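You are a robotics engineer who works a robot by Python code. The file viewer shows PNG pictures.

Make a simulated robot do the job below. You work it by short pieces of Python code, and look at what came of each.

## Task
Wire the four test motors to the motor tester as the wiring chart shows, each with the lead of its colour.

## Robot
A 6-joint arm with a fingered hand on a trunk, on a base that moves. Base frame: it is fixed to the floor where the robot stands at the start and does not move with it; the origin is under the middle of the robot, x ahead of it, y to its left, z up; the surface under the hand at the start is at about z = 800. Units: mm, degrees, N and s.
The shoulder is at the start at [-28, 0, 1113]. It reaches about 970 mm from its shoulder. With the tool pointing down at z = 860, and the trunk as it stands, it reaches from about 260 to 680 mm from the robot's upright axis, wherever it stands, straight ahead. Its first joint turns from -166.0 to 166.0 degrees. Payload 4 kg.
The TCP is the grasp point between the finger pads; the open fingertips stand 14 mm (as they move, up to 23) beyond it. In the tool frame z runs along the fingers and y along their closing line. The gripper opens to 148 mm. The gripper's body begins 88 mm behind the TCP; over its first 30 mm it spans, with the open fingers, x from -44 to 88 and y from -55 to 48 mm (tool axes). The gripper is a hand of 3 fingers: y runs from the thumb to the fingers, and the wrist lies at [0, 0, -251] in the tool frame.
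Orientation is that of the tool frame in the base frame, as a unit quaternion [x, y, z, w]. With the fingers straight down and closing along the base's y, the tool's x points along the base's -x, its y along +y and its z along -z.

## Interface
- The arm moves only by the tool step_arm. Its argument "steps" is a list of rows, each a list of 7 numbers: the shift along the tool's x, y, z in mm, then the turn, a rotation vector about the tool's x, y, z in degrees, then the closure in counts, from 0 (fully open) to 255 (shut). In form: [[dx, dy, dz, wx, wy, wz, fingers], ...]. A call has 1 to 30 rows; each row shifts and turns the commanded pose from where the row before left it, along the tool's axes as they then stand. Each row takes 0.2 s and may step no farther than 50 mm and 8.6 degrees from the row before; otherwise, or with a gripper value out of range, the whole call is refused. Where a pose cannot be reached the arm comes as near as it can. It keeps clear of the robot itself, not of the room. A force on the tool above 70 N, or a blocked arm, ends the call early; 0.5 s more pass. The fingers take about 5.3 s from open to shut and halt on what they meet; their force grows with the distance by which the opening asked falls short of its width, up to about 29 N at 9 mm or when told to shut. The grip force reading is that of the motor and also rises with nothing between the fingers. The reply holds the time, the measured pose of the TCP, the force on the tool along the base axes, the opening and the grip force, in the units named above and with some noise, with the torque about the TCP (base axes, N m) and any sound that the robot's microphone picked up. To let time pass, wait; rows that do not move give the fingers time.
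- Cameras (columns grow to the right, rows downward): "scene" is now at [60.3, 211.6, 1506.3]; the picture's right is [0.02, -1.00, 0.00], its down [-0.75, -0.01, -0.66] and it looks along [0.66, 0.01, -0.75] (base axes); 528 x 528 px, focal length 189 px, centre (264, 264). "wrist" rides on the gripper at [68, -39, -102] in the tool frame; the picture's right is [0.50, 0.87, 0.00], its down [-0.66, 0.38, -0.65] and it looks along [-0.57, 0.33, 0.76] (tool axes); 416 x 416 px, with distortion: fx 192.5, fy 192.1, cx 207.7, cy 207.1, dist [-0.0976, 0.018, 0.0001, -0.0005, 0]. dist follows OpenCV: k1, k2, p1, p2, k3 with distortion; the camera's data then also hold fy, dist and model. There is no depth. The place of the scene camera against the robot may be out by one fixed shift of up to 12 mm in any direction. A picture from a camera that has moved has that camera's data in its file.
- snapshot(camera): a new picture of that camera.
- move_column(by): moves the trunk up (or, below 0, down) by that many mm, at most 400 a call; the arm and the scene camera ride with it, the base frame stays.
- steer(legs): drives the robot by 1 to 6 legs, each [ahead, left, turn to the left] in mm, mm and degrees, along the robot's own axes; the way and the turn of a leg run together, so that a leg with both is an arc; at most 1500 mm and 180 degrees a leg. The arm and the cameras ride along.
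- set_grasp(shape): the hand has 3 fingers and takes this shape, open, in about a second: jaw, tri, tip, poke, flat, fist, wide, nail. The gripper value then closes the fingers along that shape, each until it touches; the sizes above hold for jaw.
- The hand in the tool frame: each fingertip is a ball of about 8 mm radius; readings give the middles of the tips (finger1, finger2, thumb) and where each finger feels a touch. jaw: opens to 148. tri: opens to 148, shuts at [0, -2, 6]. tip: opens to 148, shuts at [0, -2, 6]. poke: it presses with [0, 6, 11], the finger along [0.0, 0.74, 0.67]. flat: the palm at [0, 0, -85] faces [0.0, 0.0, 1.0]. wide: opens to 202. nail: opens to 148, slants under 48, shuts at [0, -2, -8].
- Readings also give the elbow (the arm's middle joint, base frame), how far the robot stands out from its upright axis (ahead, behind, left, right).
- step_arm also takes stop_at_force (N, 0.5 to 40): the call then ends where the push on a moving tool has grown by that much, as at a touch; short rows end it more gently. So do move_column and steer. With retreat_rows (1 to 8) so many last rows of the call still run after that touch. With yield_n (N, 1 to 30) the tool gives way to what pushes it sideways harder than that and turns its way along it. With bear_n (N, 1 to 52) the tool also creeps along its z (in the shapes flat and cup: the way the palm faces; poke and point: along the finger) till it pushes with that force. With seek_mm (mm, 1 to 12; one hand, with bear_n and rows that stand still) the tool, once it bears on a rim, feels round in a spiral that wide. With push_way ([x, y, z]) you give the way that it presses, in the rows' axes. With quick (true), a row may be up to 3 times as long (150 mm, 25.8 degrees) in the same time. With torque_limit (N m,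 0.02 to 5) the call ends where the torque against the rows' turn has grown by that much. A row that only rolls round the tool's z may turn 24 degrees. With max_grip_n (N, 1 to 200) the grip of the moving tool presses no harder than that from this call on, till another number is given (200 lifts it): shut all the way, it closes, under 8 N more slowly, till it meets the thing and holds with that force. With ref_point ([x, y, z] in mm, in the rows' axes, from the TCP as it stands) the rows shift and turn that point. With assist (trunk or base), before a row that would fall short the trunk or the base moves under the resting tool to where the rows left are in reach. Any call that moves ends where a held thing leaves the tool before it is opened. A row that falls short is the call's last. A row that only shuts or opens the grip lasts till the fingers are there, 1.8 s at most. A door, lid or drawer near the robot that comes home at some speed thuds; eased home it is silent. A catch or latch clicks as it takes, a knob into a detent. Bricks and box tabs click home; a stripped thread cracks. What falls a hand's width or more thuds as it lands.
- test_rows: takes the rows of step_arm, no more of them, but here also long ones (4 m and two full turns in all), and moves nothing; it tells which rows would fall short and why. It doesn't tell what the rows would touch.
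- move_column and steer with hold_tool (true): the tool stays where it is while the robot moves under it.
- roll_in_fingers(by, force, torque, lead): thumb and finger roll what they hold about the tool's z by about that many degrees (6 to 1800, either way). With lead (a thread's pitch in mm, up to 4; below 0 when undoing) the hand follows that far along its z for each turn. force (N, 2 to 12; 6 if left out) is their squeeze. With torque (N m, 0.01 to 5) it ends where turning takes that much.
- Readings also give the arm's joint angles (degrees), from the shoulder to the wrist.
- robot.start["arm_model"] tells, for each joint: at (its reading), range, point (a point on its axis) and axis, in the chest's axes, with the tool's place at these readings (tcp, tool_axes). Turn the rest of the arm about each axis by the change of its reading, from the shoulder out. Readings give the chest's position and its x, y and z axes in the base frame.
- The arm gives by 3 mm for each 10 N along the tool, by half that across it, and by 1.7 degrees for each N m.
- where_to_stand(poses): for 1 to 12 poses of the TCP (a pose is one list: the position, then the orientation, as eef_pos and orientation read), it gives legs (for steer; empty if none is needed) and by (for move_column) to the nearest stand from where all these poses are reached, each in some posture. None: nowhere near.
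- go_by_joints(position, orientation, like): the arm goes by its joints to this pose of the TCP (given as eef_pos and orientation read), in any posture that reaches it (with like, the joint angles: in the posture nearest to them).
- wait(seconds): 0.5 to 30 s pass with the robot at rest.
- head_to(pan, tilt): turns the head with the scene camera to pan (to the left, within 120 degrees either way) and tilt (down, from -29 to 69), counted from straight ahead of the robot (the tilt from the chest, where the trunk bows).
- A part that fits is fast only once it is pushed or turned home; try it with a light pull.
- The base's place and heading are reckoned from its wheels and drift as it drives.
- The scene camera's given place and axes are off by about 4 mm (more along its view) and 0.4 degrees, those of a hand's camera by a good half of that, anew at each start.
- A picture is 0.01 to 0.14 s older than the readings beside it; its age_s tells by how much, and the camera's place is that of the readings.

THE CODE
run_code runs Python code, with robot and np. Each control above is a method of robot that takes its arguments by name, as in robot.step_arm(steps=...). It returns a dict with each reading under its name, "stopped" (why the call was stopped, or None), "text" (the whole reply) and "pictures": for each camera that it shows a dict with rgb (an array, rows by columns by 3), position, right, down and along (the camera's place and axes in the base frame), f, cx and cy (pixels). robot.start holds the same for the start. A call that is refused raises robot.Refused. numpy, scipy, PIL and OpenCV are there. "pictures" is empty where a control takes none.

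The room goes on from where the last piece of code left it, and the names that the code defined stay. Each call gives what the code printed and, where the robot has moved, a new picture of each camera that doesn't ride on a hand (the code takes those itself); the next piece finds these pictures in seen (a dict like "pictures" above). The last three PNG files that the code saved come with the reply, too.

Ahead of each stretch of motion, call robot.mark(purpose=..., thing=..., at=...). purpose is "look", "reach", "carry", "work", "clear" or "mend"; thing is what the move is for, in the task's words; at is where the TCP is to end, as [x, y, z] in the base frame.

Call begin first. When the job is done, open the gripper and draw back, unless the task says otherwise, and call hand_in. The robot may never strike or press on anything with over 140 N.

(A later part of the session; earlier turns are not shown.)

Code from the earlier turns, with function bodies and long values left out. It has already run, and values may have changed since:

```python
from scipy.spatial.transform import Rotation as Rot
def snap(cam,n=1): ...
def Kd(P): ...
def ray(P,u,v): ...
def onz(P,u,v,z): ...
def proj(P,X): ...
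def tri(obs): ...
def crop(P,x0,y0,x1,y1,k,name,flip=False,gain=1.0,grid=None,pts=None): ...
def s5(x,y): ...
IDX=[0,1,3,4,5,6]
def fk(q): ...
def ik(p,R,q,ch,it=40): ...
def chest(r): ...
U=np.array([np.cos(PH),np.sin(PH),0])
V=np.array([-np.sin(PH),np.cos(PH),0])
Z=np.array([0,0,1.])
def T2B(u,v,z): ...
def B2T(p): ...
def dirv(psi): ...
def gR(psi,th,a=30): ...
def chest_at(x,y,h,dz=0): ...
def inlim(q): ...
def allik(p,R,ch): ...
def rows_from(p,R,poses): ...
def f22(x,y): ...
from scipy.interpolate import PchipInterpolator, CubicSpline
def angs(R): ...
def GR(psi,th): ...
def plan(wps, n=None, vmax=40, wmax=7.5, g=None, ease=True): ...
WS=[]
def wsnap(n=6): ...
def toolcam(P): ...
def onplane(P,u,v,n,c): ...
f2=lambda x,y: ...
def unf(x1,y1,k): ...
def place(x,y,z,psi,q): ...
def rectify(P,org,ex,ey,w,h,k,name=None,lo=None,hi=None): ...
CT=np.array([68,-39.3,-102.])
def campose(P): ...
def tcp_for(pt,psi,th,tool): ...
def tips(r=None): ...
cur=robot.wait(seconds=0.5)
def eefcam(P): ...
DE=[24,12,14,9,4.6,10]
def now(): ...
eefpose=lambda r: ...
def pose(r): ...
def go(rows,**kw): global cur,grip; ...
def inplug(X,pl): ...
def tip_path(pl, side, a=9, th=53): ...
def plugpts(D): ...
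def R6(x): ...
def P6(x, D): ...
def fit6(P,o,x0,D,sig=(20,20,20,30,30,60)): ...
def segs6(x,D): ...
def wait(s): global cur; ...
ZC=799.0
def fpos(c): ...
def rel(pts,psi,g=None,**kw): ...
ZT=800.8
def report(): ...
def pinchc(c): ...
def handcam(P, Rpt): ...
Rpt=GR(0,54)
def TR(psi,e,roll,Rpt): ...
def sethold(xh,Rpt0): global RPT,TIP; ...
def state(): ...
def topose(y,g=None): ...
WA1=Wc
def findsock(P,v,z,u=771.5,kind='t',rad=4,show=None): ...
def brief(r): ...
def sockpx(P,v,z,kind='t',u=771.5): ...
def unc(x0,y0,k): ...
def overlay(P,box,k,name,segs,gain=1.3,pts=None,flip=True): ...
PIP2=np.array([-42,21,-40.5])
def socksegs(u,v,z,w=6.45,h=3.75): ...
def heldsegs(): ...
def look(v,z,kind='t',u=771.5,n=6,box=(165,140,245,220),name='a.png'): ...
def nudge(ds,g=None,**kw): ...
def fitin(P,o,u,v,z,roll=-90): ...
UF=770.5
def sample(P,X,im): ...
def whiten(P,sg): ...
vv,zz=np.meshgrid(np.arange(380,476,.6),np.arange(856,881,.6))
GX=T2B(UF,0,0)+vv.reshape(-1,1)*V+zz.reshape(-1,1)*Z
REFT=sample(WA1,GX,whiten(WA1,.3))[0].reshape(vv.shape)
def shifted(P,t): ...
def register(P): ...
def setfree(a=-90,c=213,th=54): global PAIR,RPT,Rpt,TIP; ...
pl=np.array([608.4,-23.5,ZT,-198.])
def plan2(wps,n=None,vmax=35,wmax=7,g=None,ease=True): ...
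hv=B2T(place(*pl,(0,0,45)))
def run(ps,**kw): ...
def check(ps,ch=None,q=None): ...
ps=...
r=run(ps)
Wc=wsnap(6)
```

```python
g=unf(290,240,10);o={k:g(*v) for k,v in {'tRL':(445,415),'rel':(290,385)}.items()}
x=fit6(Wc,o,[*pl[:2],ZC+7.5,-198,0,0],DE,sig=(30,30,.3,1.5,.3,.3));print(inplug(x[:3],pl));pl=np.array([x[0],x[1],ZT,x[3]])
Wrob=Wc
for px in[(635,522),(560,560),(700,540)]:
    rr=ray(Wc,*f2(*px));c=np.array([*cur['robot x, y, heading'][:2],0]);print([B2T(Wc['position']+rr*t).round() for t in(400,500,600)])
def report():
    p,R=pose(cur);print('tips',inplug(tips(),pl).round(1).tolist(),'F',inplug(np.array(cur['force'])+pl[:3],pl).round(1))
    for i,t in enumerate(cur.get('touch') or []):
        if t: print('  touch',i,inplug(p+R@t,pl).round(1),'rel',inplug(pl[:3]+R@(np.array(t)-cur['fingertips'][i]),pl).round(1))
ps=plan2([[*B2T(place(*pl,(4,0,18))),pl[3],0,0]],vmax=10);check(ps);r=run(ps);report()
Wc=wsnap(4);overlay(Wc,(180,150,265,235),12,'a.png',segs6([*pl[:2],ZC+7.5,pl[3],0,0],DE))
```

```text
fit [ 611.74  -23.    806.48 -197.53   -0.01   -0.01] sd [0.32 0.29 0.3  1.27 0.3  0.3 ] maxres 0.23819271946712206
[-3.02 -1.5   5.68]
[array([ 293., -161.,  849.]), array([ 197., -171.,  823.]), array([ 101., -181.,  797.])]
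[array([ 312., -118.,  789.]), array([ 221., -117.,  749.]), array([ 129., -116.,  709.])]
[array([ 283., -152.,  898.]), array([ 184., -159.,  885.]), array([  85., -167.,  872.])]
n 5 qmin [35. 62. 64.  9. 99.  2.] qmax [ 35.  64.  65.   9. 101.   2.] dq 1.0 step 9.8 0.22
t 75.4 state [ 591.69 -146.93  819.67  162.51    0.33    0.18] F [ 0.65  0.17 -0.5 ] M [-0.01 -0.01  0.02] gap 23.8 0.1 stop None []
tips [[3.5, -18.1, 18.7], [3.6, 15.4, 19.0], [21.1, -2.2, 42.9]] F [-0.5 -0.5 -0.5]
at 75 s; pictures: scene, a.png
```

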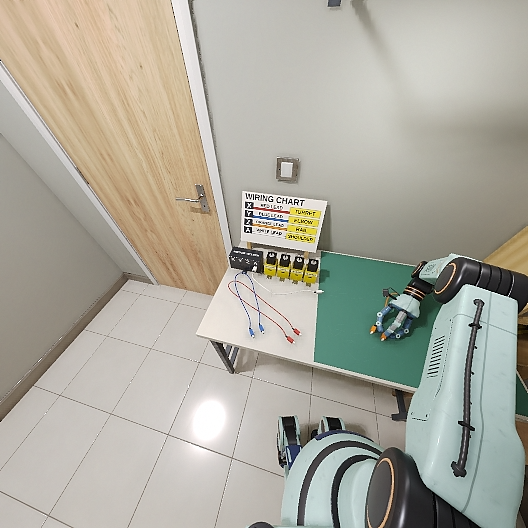

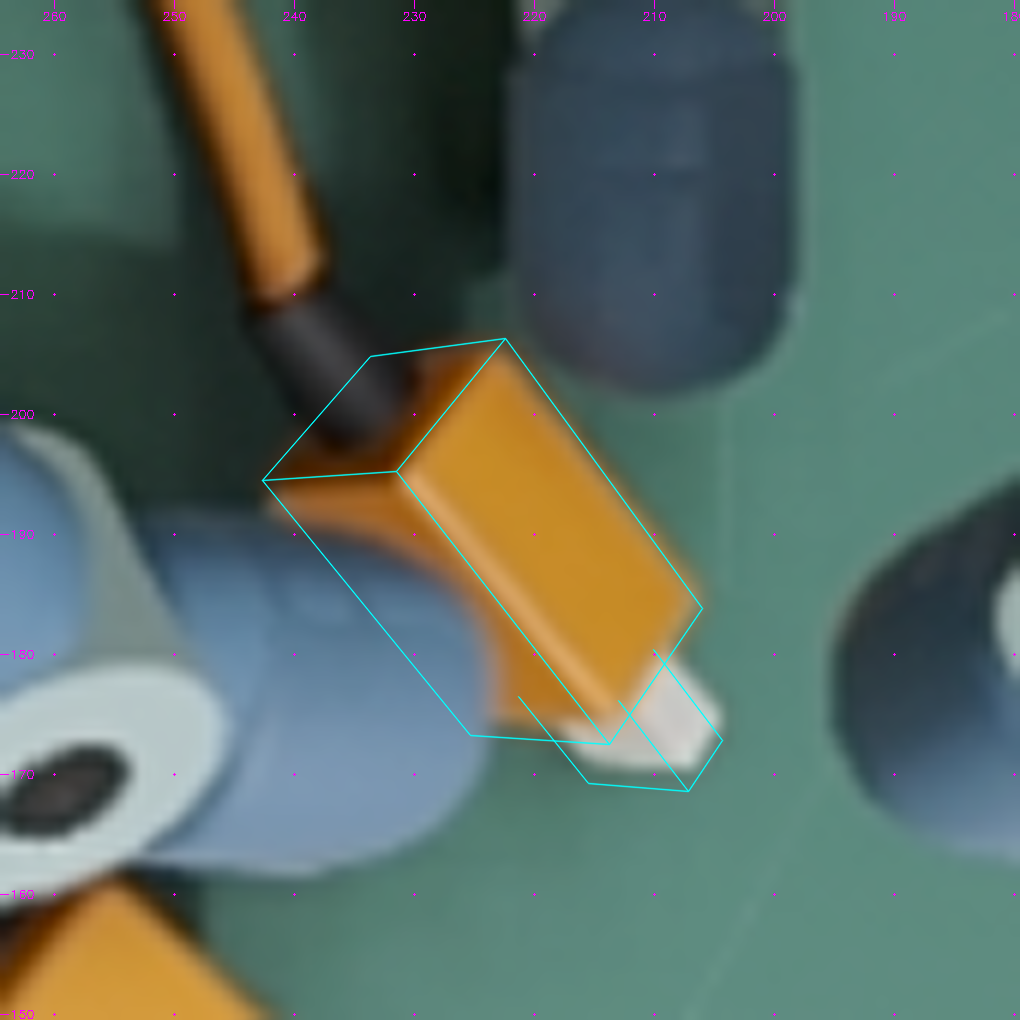

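```python
g=unf(265,235,12);o={k:g(*v) for k,v in {'tRL':(502,340),'tRR':(393,483),'bRR':(262,495),'tFL':(707,590),'tFR':(610,728),'mL':(727,722),'mR':(692,773),'nR':(595,766),'rel':(285,292)}.items()}
x=fit6(Wc,o,[*pl[:2],ZC+7.5,pl[3],0,0],DE,sig=(30,30,30,30,.5,.5))
x=fit6(Wc,o,[*pl[:2],ZC+7.5,pl[3],0,0],DE,sig=(30,30,.4,30,.3,.3));print(inplug(x[:3],pl));pl=np.array([x[0],x[1],ZT,x[3]])
def pinch(st=5,y=0.3,dz=0,force=16):
    s=state();psi=pl[3]+360*round((s[3]-pl[3])/360)
    ps=[topose([*B2T(place(*pl,(st,y,z+dz))),psi,0,0],c) for z,c in[(15,213),(11.5,214),(9.5,220),(8,226),(8,255),(8,255)]]
    check(ps);r=run(ps,max_grip_n=force);report();print(r['fingertips']);return r
robot.mark(purpose='reach',thing='orange lead plug',at=place(*pl,(6,0,20)).tolist())
r=pinch(dz=-.5)
Wc=wsnap(4);overlay(Wc,(175,145,250,220),14,'a.png',[])
```

```text
fit [ 611.05  -23.23  805.21 -194.62    0.1     0.05] sd [0.67 0.41 0.92 0.45 0.44 0.46] maxres 0.770007271731231
fit [ 611.81  -22.8   806.24 -194.48    0.18    0.03] sd [0.29 0.21 0.36 0.4  0.27 0.29] maxres 0.7933024324297264
[-0.01 -0.22  5.44]
n 6 qmin [34. 65. 64.  7. 98.  1.] qmax [34. 66. 64.  7. 98.  1.] dq 0.0 step 5.1 3.04
t 77.0 state [ 587.13 -148.5   808.71  165.48    0.06   -0.19] F [-0.23  0.33 -0.39] M [0.   0.   0.01] gap 16.9 16.0 stop None []
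tips [[9.3, -9.0, 15.7], [8.5, 14.0, 14.7], [13.1, 1.8, 24.1]] F [ 0.1 -0.4 -0.5]
  touch 0 [ 8.4 -2.8 15.8] rel [-0.9  6.2  0.1]
  touch 1 [ 8.1  9.2 15.2] rel [-0.4 -4.8  0.4]
  touch 2 [13.1  1.9 18.8] rel [ 0.1  0.1 -5.4]
[[11.1, 2.1, 3.4], [-11.9, 3.3, 3.3], [0.3, -7.0, 1.5]]
at 77 s; pictures: scene, a.png
```

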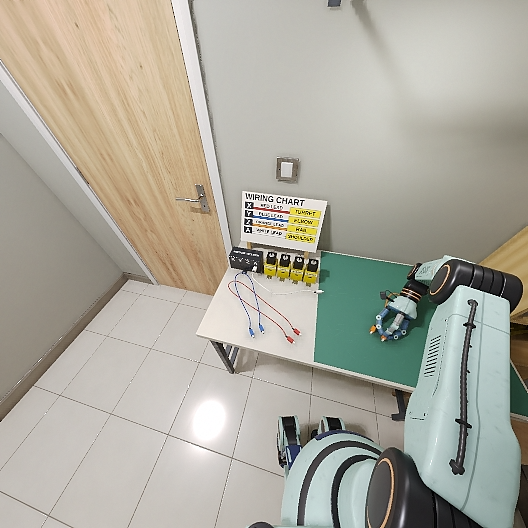

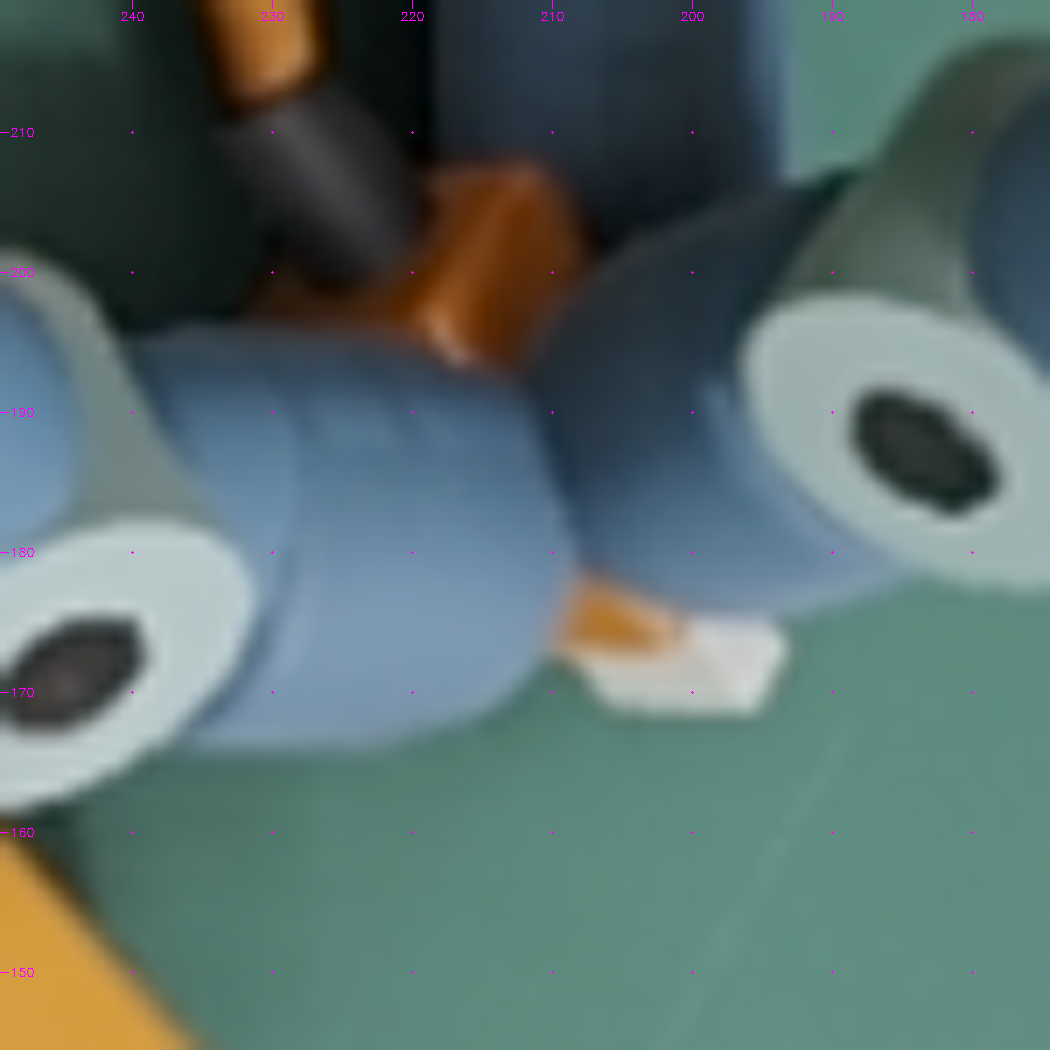

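```python
H=handcam(Wc,Rpt);g=unf(250,220,14);o={k:g(*v) for k,v in {'tRL':(543,157),'tRR':(425,318),'tFR':(668,660),'nR':(610,712),'mR':(757,718),'mL':(795,648),'rel':(265,103)}.items()}
xh=fit6(H,o,[-4,0.6,-12,0,-2,0],DE,sig=(30,.7,30,2,10,1.5));sethold(xh,Rpt);print(TIP,state())
ps=plan2([[588,-145,860,-190,0,0],[575,-70,975,-120,0,0],[575,110,985,-45,4,-15],[645,315,910,12,12,-88]],wmax=7.5,vmax=35);check(ps)
for p,R,_ in ps[::4]: print(B2T(p),B2T(p-251*R[:,2]),B2T(p+R@CT))
robot.mark(purpose='carry',thing='orange lead plug to tester socket Z',at=T2B(742,438,848).tolist())
r=run(ps);print(r['fingertips'],r.get('touch'))
Sb=snap('scene',4);crop(Sb,200,230,420,380,5,'c.png',grid=20)
```

```text
fit [ -5.43   0.64 -10.86   1.     1.11  -2.35] sd [0.5  0.55 0.81 0.51 0.67 0.99] maxres 0.5259263506838181
[-1.22 -6.9  29.05] [ 560.68 -136.66  808.64  166.47    1.17   -2.53]
n 37 qmin [ -49.   23.   56.  -82.   73. -117.] qmax [ 34.  65. 118.   7. 109.   2.] dq 6.0 step 33.8 7.45
[ 592.19 -149.75  830.3 ] [ 775.43 -238.42  977.15] [ 676.02 -114.41  921.39]
[ 612.41 -134.29  926.53] [ 817.7  -149.58 1070.13] [ 680.58  -69.28 1014.27]
[602.43 -87.93 970.5 ] [ 788.19    0.79 1114.1 ] [ 629.3     2.36 1058.24]
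[590.13 -35.97 987.52] [ 707.53  132.98 1131.31] [ 568.75   55.54 1075.5 ]
[577.37  30.81 993.41] [ 605.33  231.87 1141.03] [ 519.31   97.55 1086.93]
[565.45 104.95 997.15] [ 513.02  297.38 1149.55] [ 495.42  137.29 1100.22]
[562.04 177.06 993.29] [ 456.2   347.38 1144.26] [ 504.38  190.19 1107.64]
[577.25 237.16 972.51] [ 440.23  401.85 1103.29] [ 538.64  265.62 1091.97]
[599.51 289.47 942.98] [ 427.96  448.95 1033.17] [ 563.98  351.1  1050.27]
[618.14 325.87 917.31] [418.32 469.31 967.31] [ 572.46  411.1  1002.29]
t 83.5 state [603.79 236.43 953.69  -6.84   8.36 -50.68] F [-0.42 -0.52  0.2 ] M [0.02 0.02 0.01] gap 15.2 16.4 stop None []
t 85.3 state [645.31 315.15 909.59  12.48  11.81 -87.65] F [ 0.08 -0.12 -0.2 ] M [-0.01  0.02  0.04] gap 15.2 16.1 stop None []
[[11.1, 2.1, 3.4], [-11.9, 3.3, 3.3], [0.3, -7.0, 1.5]] [[4.5, 2.3, 2.7], [-6.6, 3.1, 3.8], [0.3, -2.3, 5.1]]
at 85 s; pictures: scene, c.png
```

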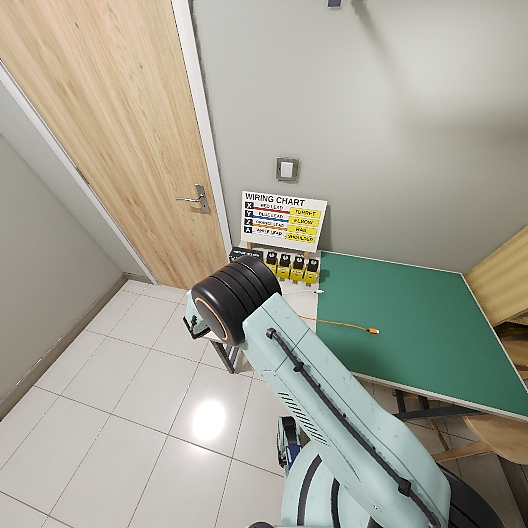

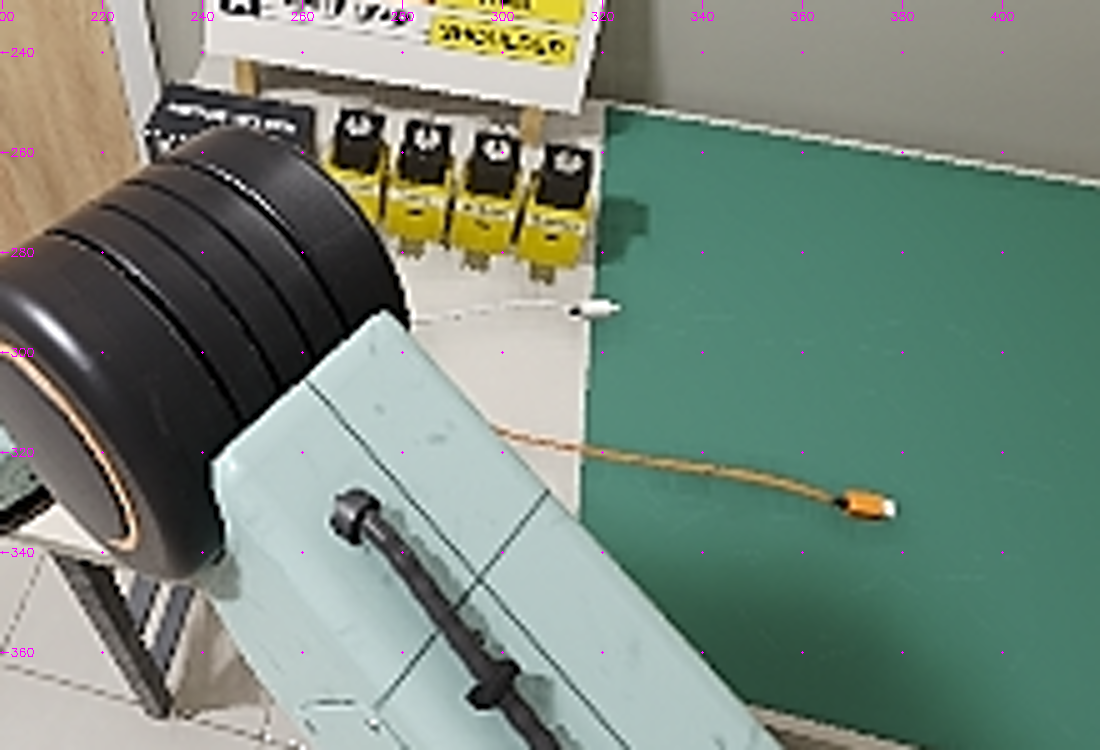

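```python
d=Rot.from_euler('z',-24.5,degrees=True).apply(T2B(40,105,0))
r=robot.steer(legs=[[float(d[0]),float(d[1]),0.]]);r['cp']=now();cur=r;brief(r);print(r['robot x, y, heading'],B2T([*r['robot x, y, heading'][:2],0]))
WZ0=wsnap(8);crop(WZ0,0,0,416,416,2,'b.png',grid=20)
rectify(WZ0,T2B(UF,540,890),-V,-Z,260,100,4,'c.png',lo=0,hi=200)
for nm,v,kd in(('X',500,'t'),('Y',464,'t'),('Z',428,'t'),('SH',324,'m'),('RAIL',262,'m')): print(nm,np.array(findsock(WZ0,v,842,u=UF,kind=kd,rad=8)))
```

```text
t 87.0 state [684.5  417.69 908.94  12.37  11.83 -87.64] F [ 0.18 -1.06 -0.2 ] M [-0.    0.04  0.03] gap 15.2 16.0 stop None []
[218.1, 155.9, 24.7] [245.75 107.15   0.  ]
X [499.62 841.5    0.67]
Y [463.88 841.5    0.58]
Z [427.62 841.62   0.66]
SH [323.25 841.12   0.85]
RAIL [261.38 841.     0.82]
at 87 s; pictures: scene, b.png, c.png
```

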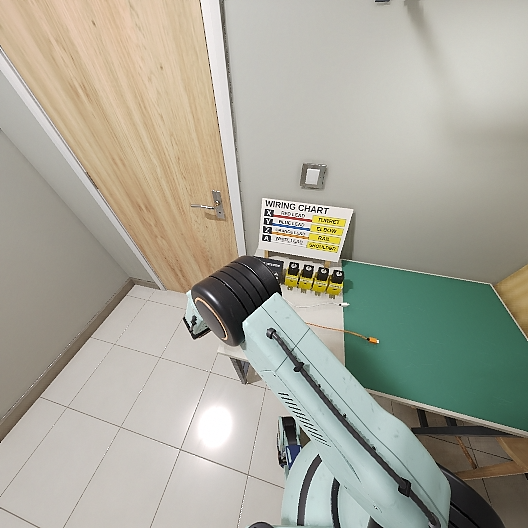

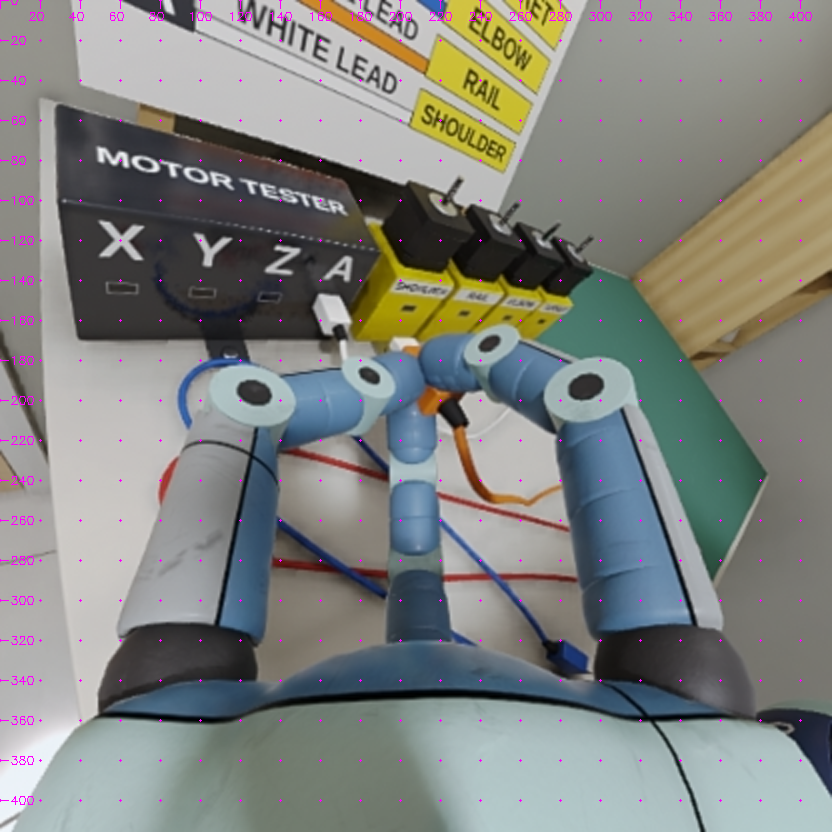

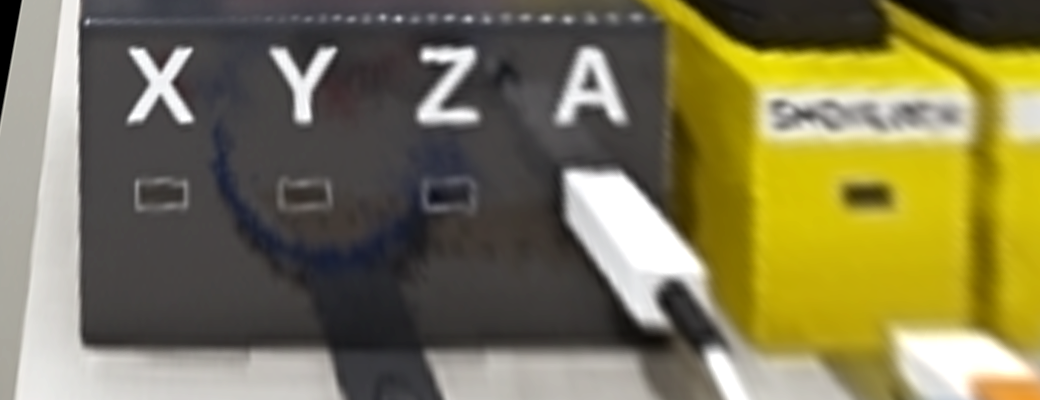

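```python
ZC=800.3
Q0=register(WZ0)
vvF,zzF=np.meshgrid(np.arange(380,513,.6),np.arange(856,881,.6));GXF=T2B(UF,0,0)+vvF.reshape(-1,1)*V+zzF.reshape(-1,1)*Z
REFF=np.where(vvF<480,sample(WA1,GXF,whiten(WA1,.3))[0].reshape(vvF.shape),sample(Q0,GXF,whiten(Q0,.3))[0].reshape(vvF.shape))
def useref(a,b):
    global vv,GX,REFT
    m=(vvF[0]>=a)&(vvF[0]<=b);vv=vvF[:,m];GX=GXF.reshape(*vvF.shape,3)[:,m].reshape(-1,3);REFT=REFF[:,m]
useref(380,480)
SOCK={'X':500.5,'Y':464.5,'Z':428.5,'A':392.5,'SH':324.3,'RAIL':262.4,'EL':200.5,'TU':138.5};SZ=842.0
ps=plan2([[735,427,862,12,11,-90],[763,428,843,12,10,-90]],vmax=16);check(ps);r=run(ps);print(r['fingertips'],r.get('touch'))
WZ1=wsnap(8);Q=register(WZ1);print(np.array(findsock(Q,428.5,842,u=UF)),'pip',B2T(pose(cur)[0]+pose(cur)[1]@PIP2))
crop(WZ1,165,140,245,220,13,'a.png',grid=10,gain=1.2);crop(WZ1,0,0,416,416,2,'b.png',grid=20)
```

```text
reg [0.61 0.51 0.06] rms 0.031
n 9 qmin [ -49.   56.   76.  -89.   87. -122.] qmax [ -42.   69.   94.  -82.   88. -117.] dq 3.0 step 14.7 0.66
t 89.2 state [763.27 429.28 844.03  12.2   10.12 -90.14] F [ 0.71 -0.05 -0.9 ] M [ 0.02 -0.01  0.  ] gap 15.2 16.5 stop None []
[[11.1, 2.1, 3.4], [-11.9, 3.3, 3.3], [0.3, -7.0, 1.5]] [[4.9, 1.9, 3.2], [-7.1, 3.0, 3.3], [1.4, -2.2, 4.8]]
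reg [ 0.19 -0.12 -0.76] rms 0.034
[428.38 841.62   0.39] pip [684.78 447.53 816.01]
at 89 s; pictures: scene, a.png, b.png
```

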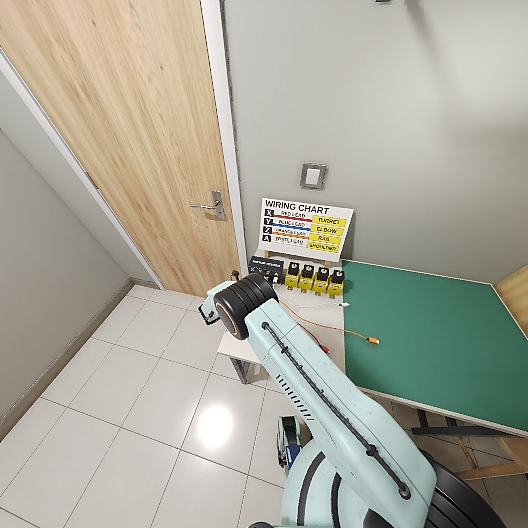

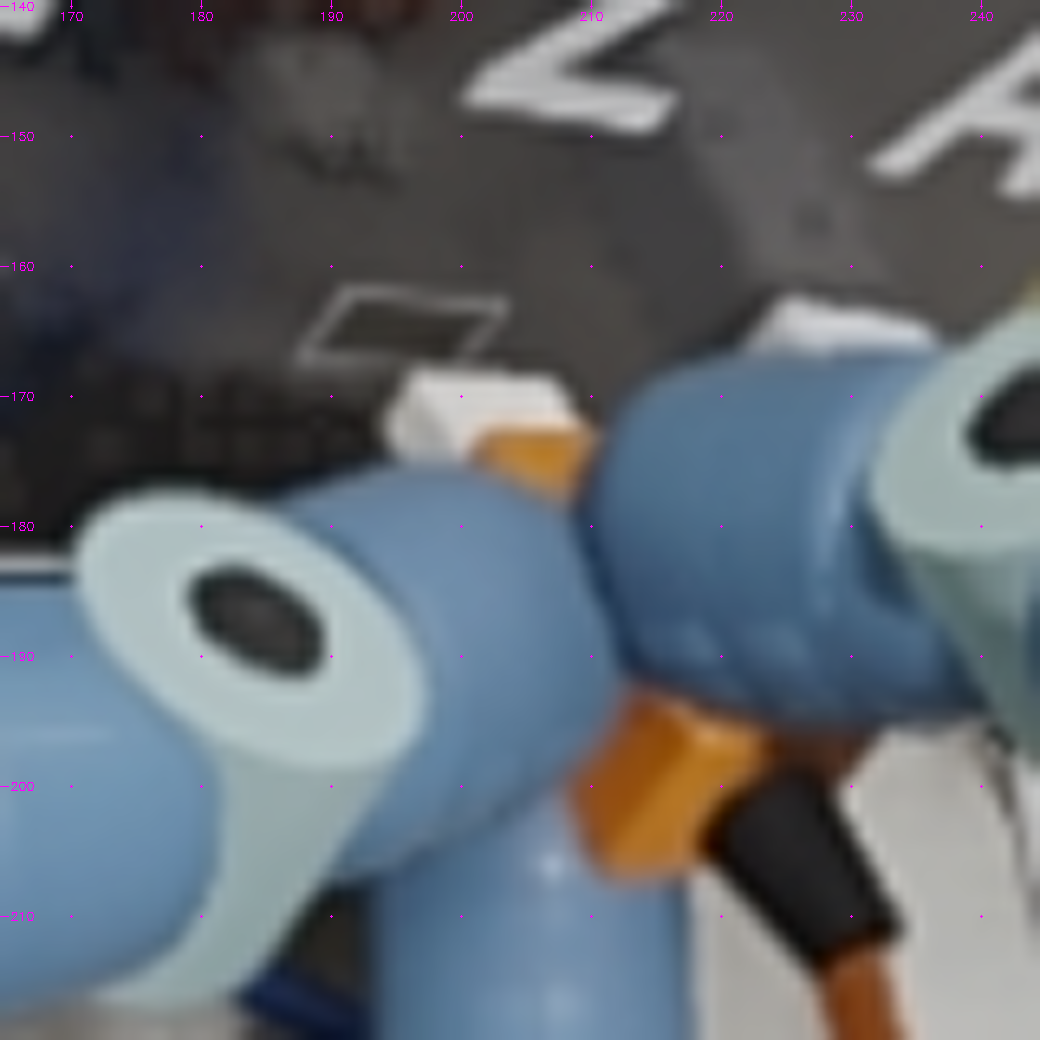

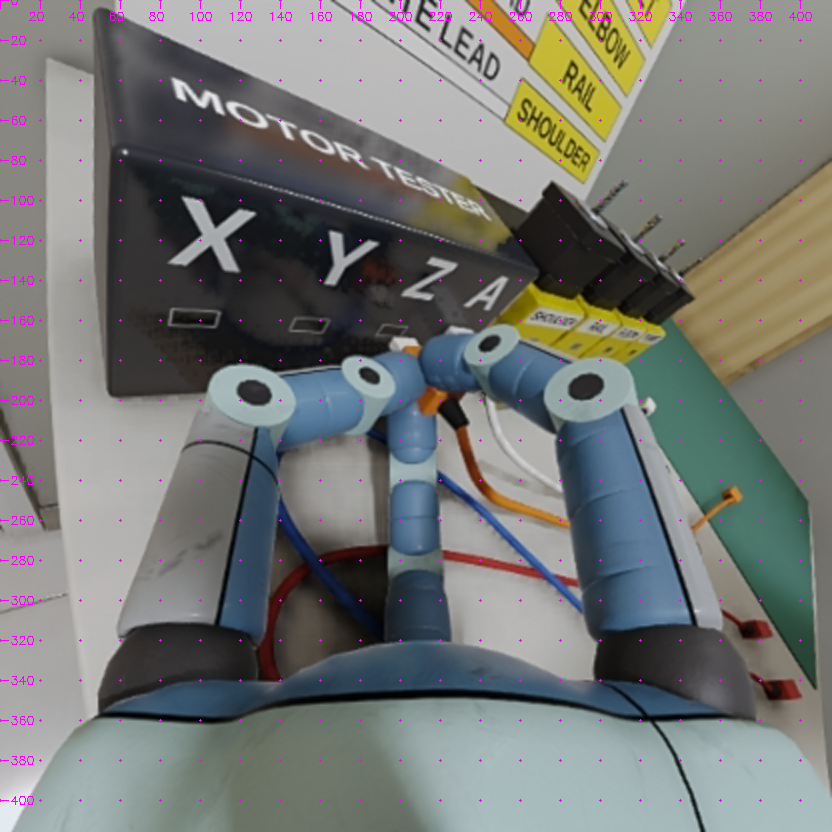

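```python
def fithand(P,o):
    global xh
    ft=np.array(P['r']['fingertips'])[PAIR].mean(0);y0=(Rpt@ft)[1]+YB*np.sign((Rpt@CT)[1])
    xh=fit6(handcam(P,Rpt),o,[-4,y0,-11,0,0,0],DE,sig=(30,.2,30,1.5,10,1.2));sethold(xh,Rpt)
YB=1.0
def regoff(P): return B2T(register(P)['position']-P['position'])
g=unc(165,140,13);o={k:g(*v) for k,v in {'tRL':(598,892),'tRR':(708,742),'tFR':(482,427),'nR':(555,374),'mR':(412,367),'mL':(378,428),'rel':(860,956)}.items()}
fithand(WZ1,o);off=regoff(WZ1);e0=state()[:3]+off-[UF,SOCK['Z'],SZ];print(state(),e0)
def feed(v,off,e=11,roll=-90,**kw):
    s=state();d0=s[0]+off[0]-UF
    pts=[(d0*.55,.2),(-1.5,0),(.5,0),(2.5,-.2),(4,-.5),(5.5,-.8)]
    return run([topose([UF+d-off[0],v-off[1],SZ+z-off[2],12,e,roll]) for d,z in pts],stop_at_force=5,**kw)
robot.mark(purpose='work',thing='orange lead plug into tester socket Z',at=(pose(cur)[0]+20*U-2*Z).tolist())
r=feed(SOCK['Z'],off);print(r['fingertips'],r.get('touch'))
def seat(nm,name='a.png'):
    P=wsnap(5);Q=register(P);off=B2T(Q['position']-P['position']);print('tip-socket',state()[:3]+off-[UF,SOCK[nm],SZ],'pip',B2T(pose(cur)[0]+pose(cur)[1]@PIP2))
    overlay(Q,(165,145,245,225),13,name,segs6([*T2B(UF-24,SOCK[nm],SZ),12,0,-90],DE)[:9]+socksegs(UF,SOCK[nm],SZ),flip=False,gain=1.1);return off
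off=seat('Z')
```

```text
fit [-6.72 -0.6  -8.93  0.71  3.03 -2.61] sd [0.24 0.19 0.37 0.4  0.52 0.88] maxres 0.7447281561207149
reg [ 0.19 -0.12 -0.76] rms 0.034
[762.17 430.01 845.66  10.23   9.9  -90.73] [-8.14  1.39  2.9 ]
t 90.9 state [773.8  429.58 842.33  11.71  10.74 -89.94] F [-4.68 -0.85 -1.2 ] M [ 0.01  0.03 -0.03] gap 15.0 15.6 stop None []
[[11.1, 2.1, 3.4], [-12.2, 4.2, 2.8], [0.2, -5.5, 1.1]] [[6.4, 1.9, 2.7], [-6.0, 2.8, 2.8], [0.2, -1.2, 4.5]]
reg [-0.09 -0.72 -0.64] rms 0.144
tip-socket [ 3.2   0.36 -0.31] pip [695.6  445.68 814.04]
at 91 s; pictures: scene, a.png
```

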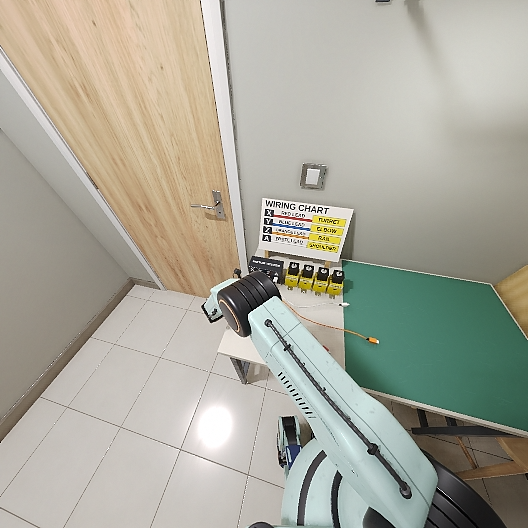

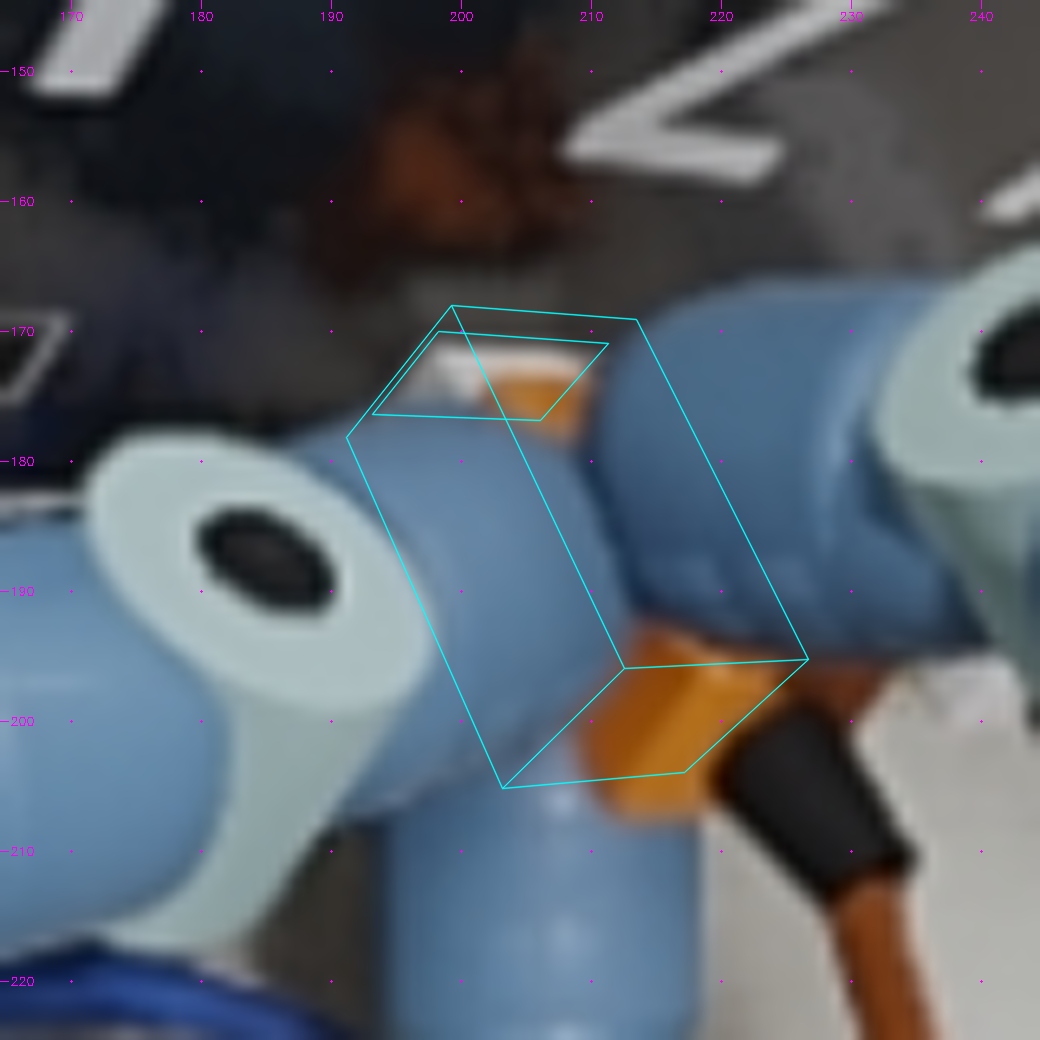

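```python
def press(dv=-1.5,dz=-5,de=2.3,du=16,g=26):
    return nudge([(1.5,dv*.2,dz*.4,0,de*.4),(3.5,dv*.4,dz*.8,0,de*.8),(6.5,dv*.6,dz,0,de),(10,dv*.8,dz,0,de),(du-3,dv,dz,0,de),(du,dv,dz,0,de),(du,dv,dz,0,de),(du,dv,dz,0,de)],max_grip_n=g)
useref(412,513)
r=press();print(r['fingertips'],r.get('touch'));off=seat('Z')
```

```text
t 92.7 state [783.71 430.71 837.8   11.92  13.03 -90.17] F [-18.94   4.11   1.21] M [-0.09 -0.13 -0.09] gap 16.5 25.4 stop None []
[[11.5, 0.4, 3.3], [-11.5, 3.5, 2.3], [-0.1, -1.9, -1.6]] [[5.6, 1.9, 5.6], [-6.7, 4.2, 1.5], [2.5, 1.7, 1.8]]
reg [-0.26 -0.4   0.02] rms 0.136
tip-socket [12.96  1.81 -4.19] pip [704.37 446.36 812.59]
at 93 s; pictures: scene, a.png
```

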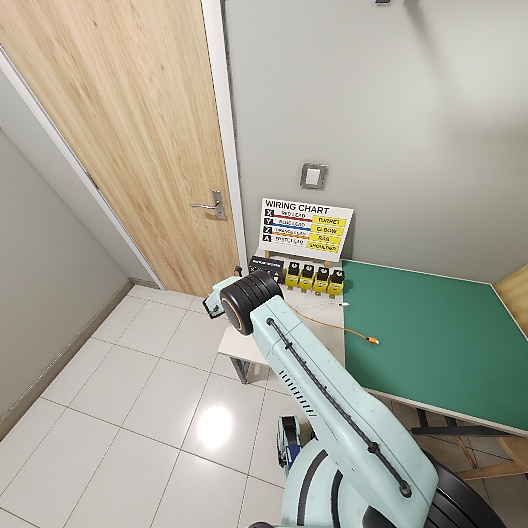

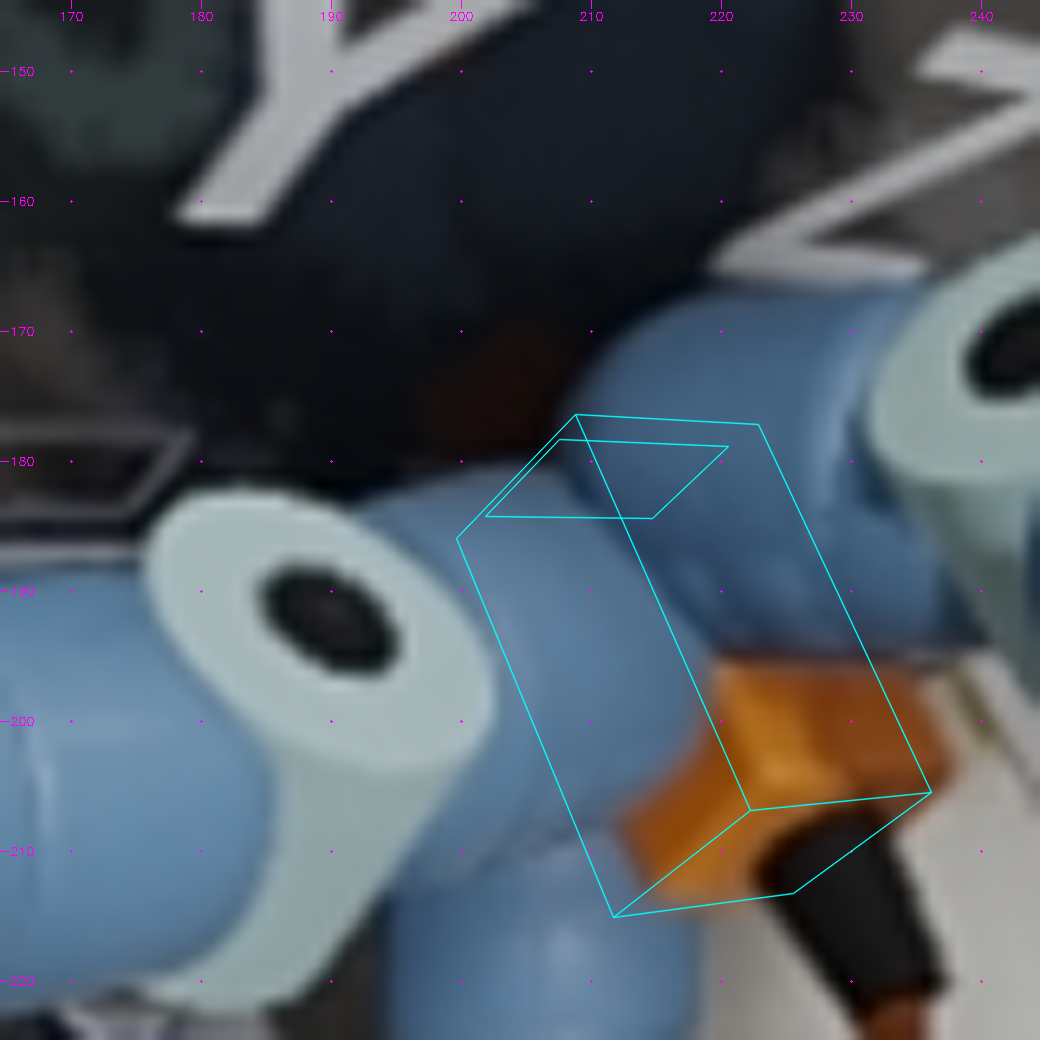

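```python
r=nudge([(1,1.5,-.5),(2.5,2,-.8),(4,2,-.8),(4,2,-.8),(4,2,-.8)],max_grip_n=29);print(r['fingertips'],r.get('touch'));off=seat('Z')
```

```text
t 93.8 state [784.9  432.09 839.67  11.57  12.9  -90.42] F [-26.52   0.31   3.43] M [-0.16 -0.24 -0.11] gap 15.8 28.7 stop None []
[[9.3, 2.8, 3.5], [-11.7, 4.2, 3.0], [-0.2, 0.4, -1.5]] [[7.3, 1.9, 7.8], [-6.7, 4.0, 1.9], [1.5, 3.9, 1.6]]
reg [-0.52 -1.03 -1.81] rms 0.139
tip-socket [13.88  2.56 -4.14] pip [705.7  448.03 814.22]
at 94 s; pictures: scene, a.png
```

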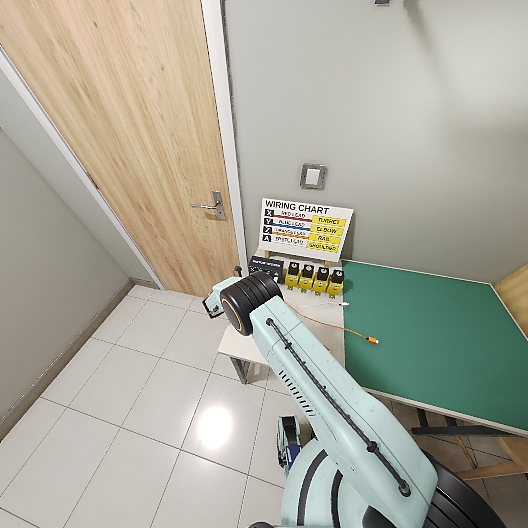

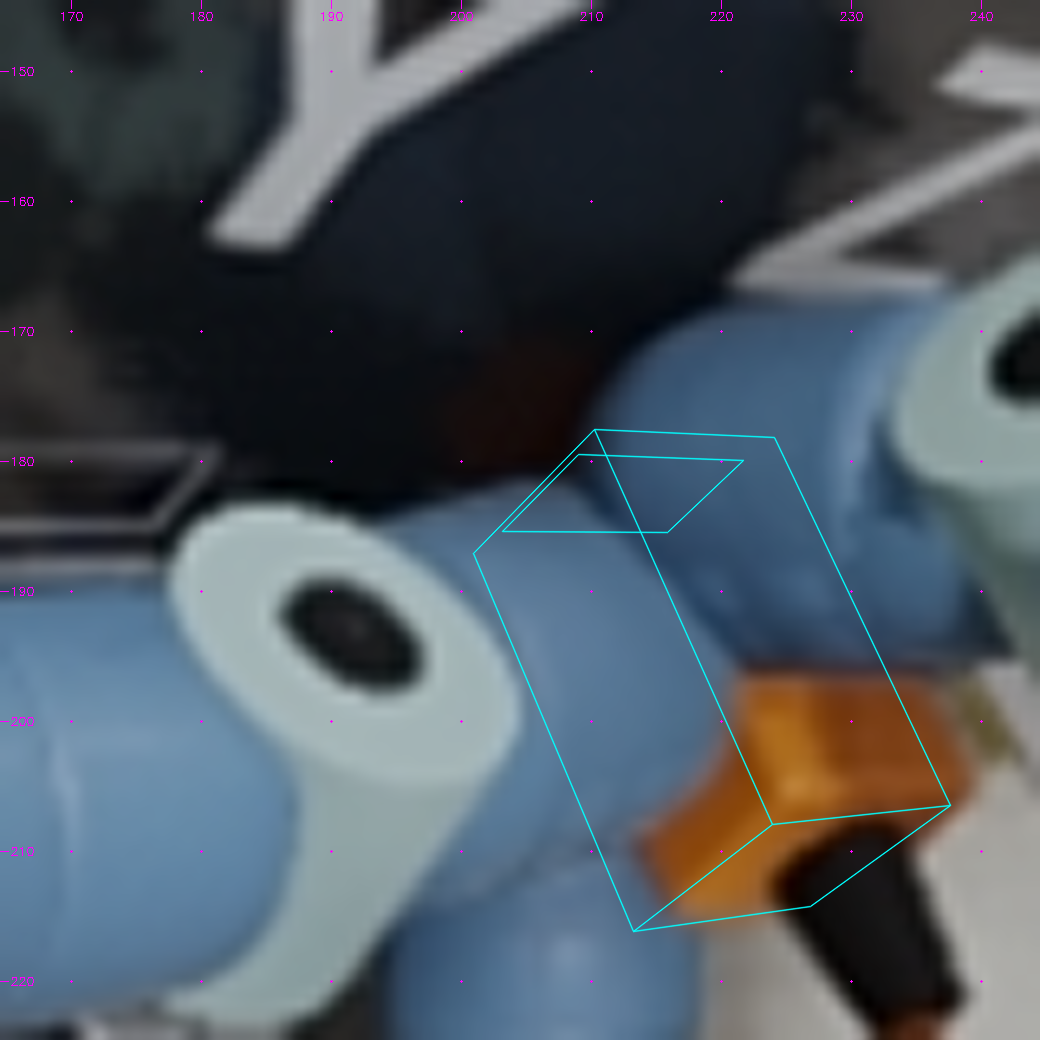

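```python
r=nudge([(-5,0,0),(-10,0,0),(-12.5,0,0),(-12.5,0,0)])
robot.mark(purpose='mend',thing='orange lead plug',at=(pose(cur)[0]-10*U).tolist())
r=go([[0,0,0,0,0,0,216]]);print(r['fingertips'])
r=nudge([(-3,1,0),(-7,1,0),(-11,1,0)]);print(r['fingertips'],r.get('touch'));off=seat('Z');crop(WS[-1],165,145,245,225,13,'b.png',gain=1.3)
```

```text
t 94.7 state [782.92 430.97 838.39  11.93  12.92 -90.13] F [-2.41  2.15  3.2 ] M [-0.1  -0.13 -0.01] gap 15.6 28.8 stop None []
t 95.6 state [782.31 428.9  837.55  11.85  13.27 -89.96] F [-1.54  1.69  1.22] M [0.02 0.02 0.  ] gap 21.1 0.1 stop None []
[[13.2, 2.0, 3.2], [-15.0, 3.9, 2.9], [-0.3, -5.4, -0.8]]
t 96.7 state [770.72 429.15 836.01  11.76  13.33 -89.98] F [-0.18 -0.37  1.2 ] M [-0.04  0.04  0.02] gap 21.5 0.1 stop None []
[[15.1, 2.9, 2.7], [-12.9, 3.5, 2.9], [-0.3, -5.4, -0.8]] [[6.6, 2.3, 3.4], None, None]
reg [ 1.75  0.35 -1.08] rms 0.027
tip-socket [ 1.97  1.   -7.07] pip [691.3  445.15 811.27]
at 97 s; pictures: scene, a.png, b.png
```

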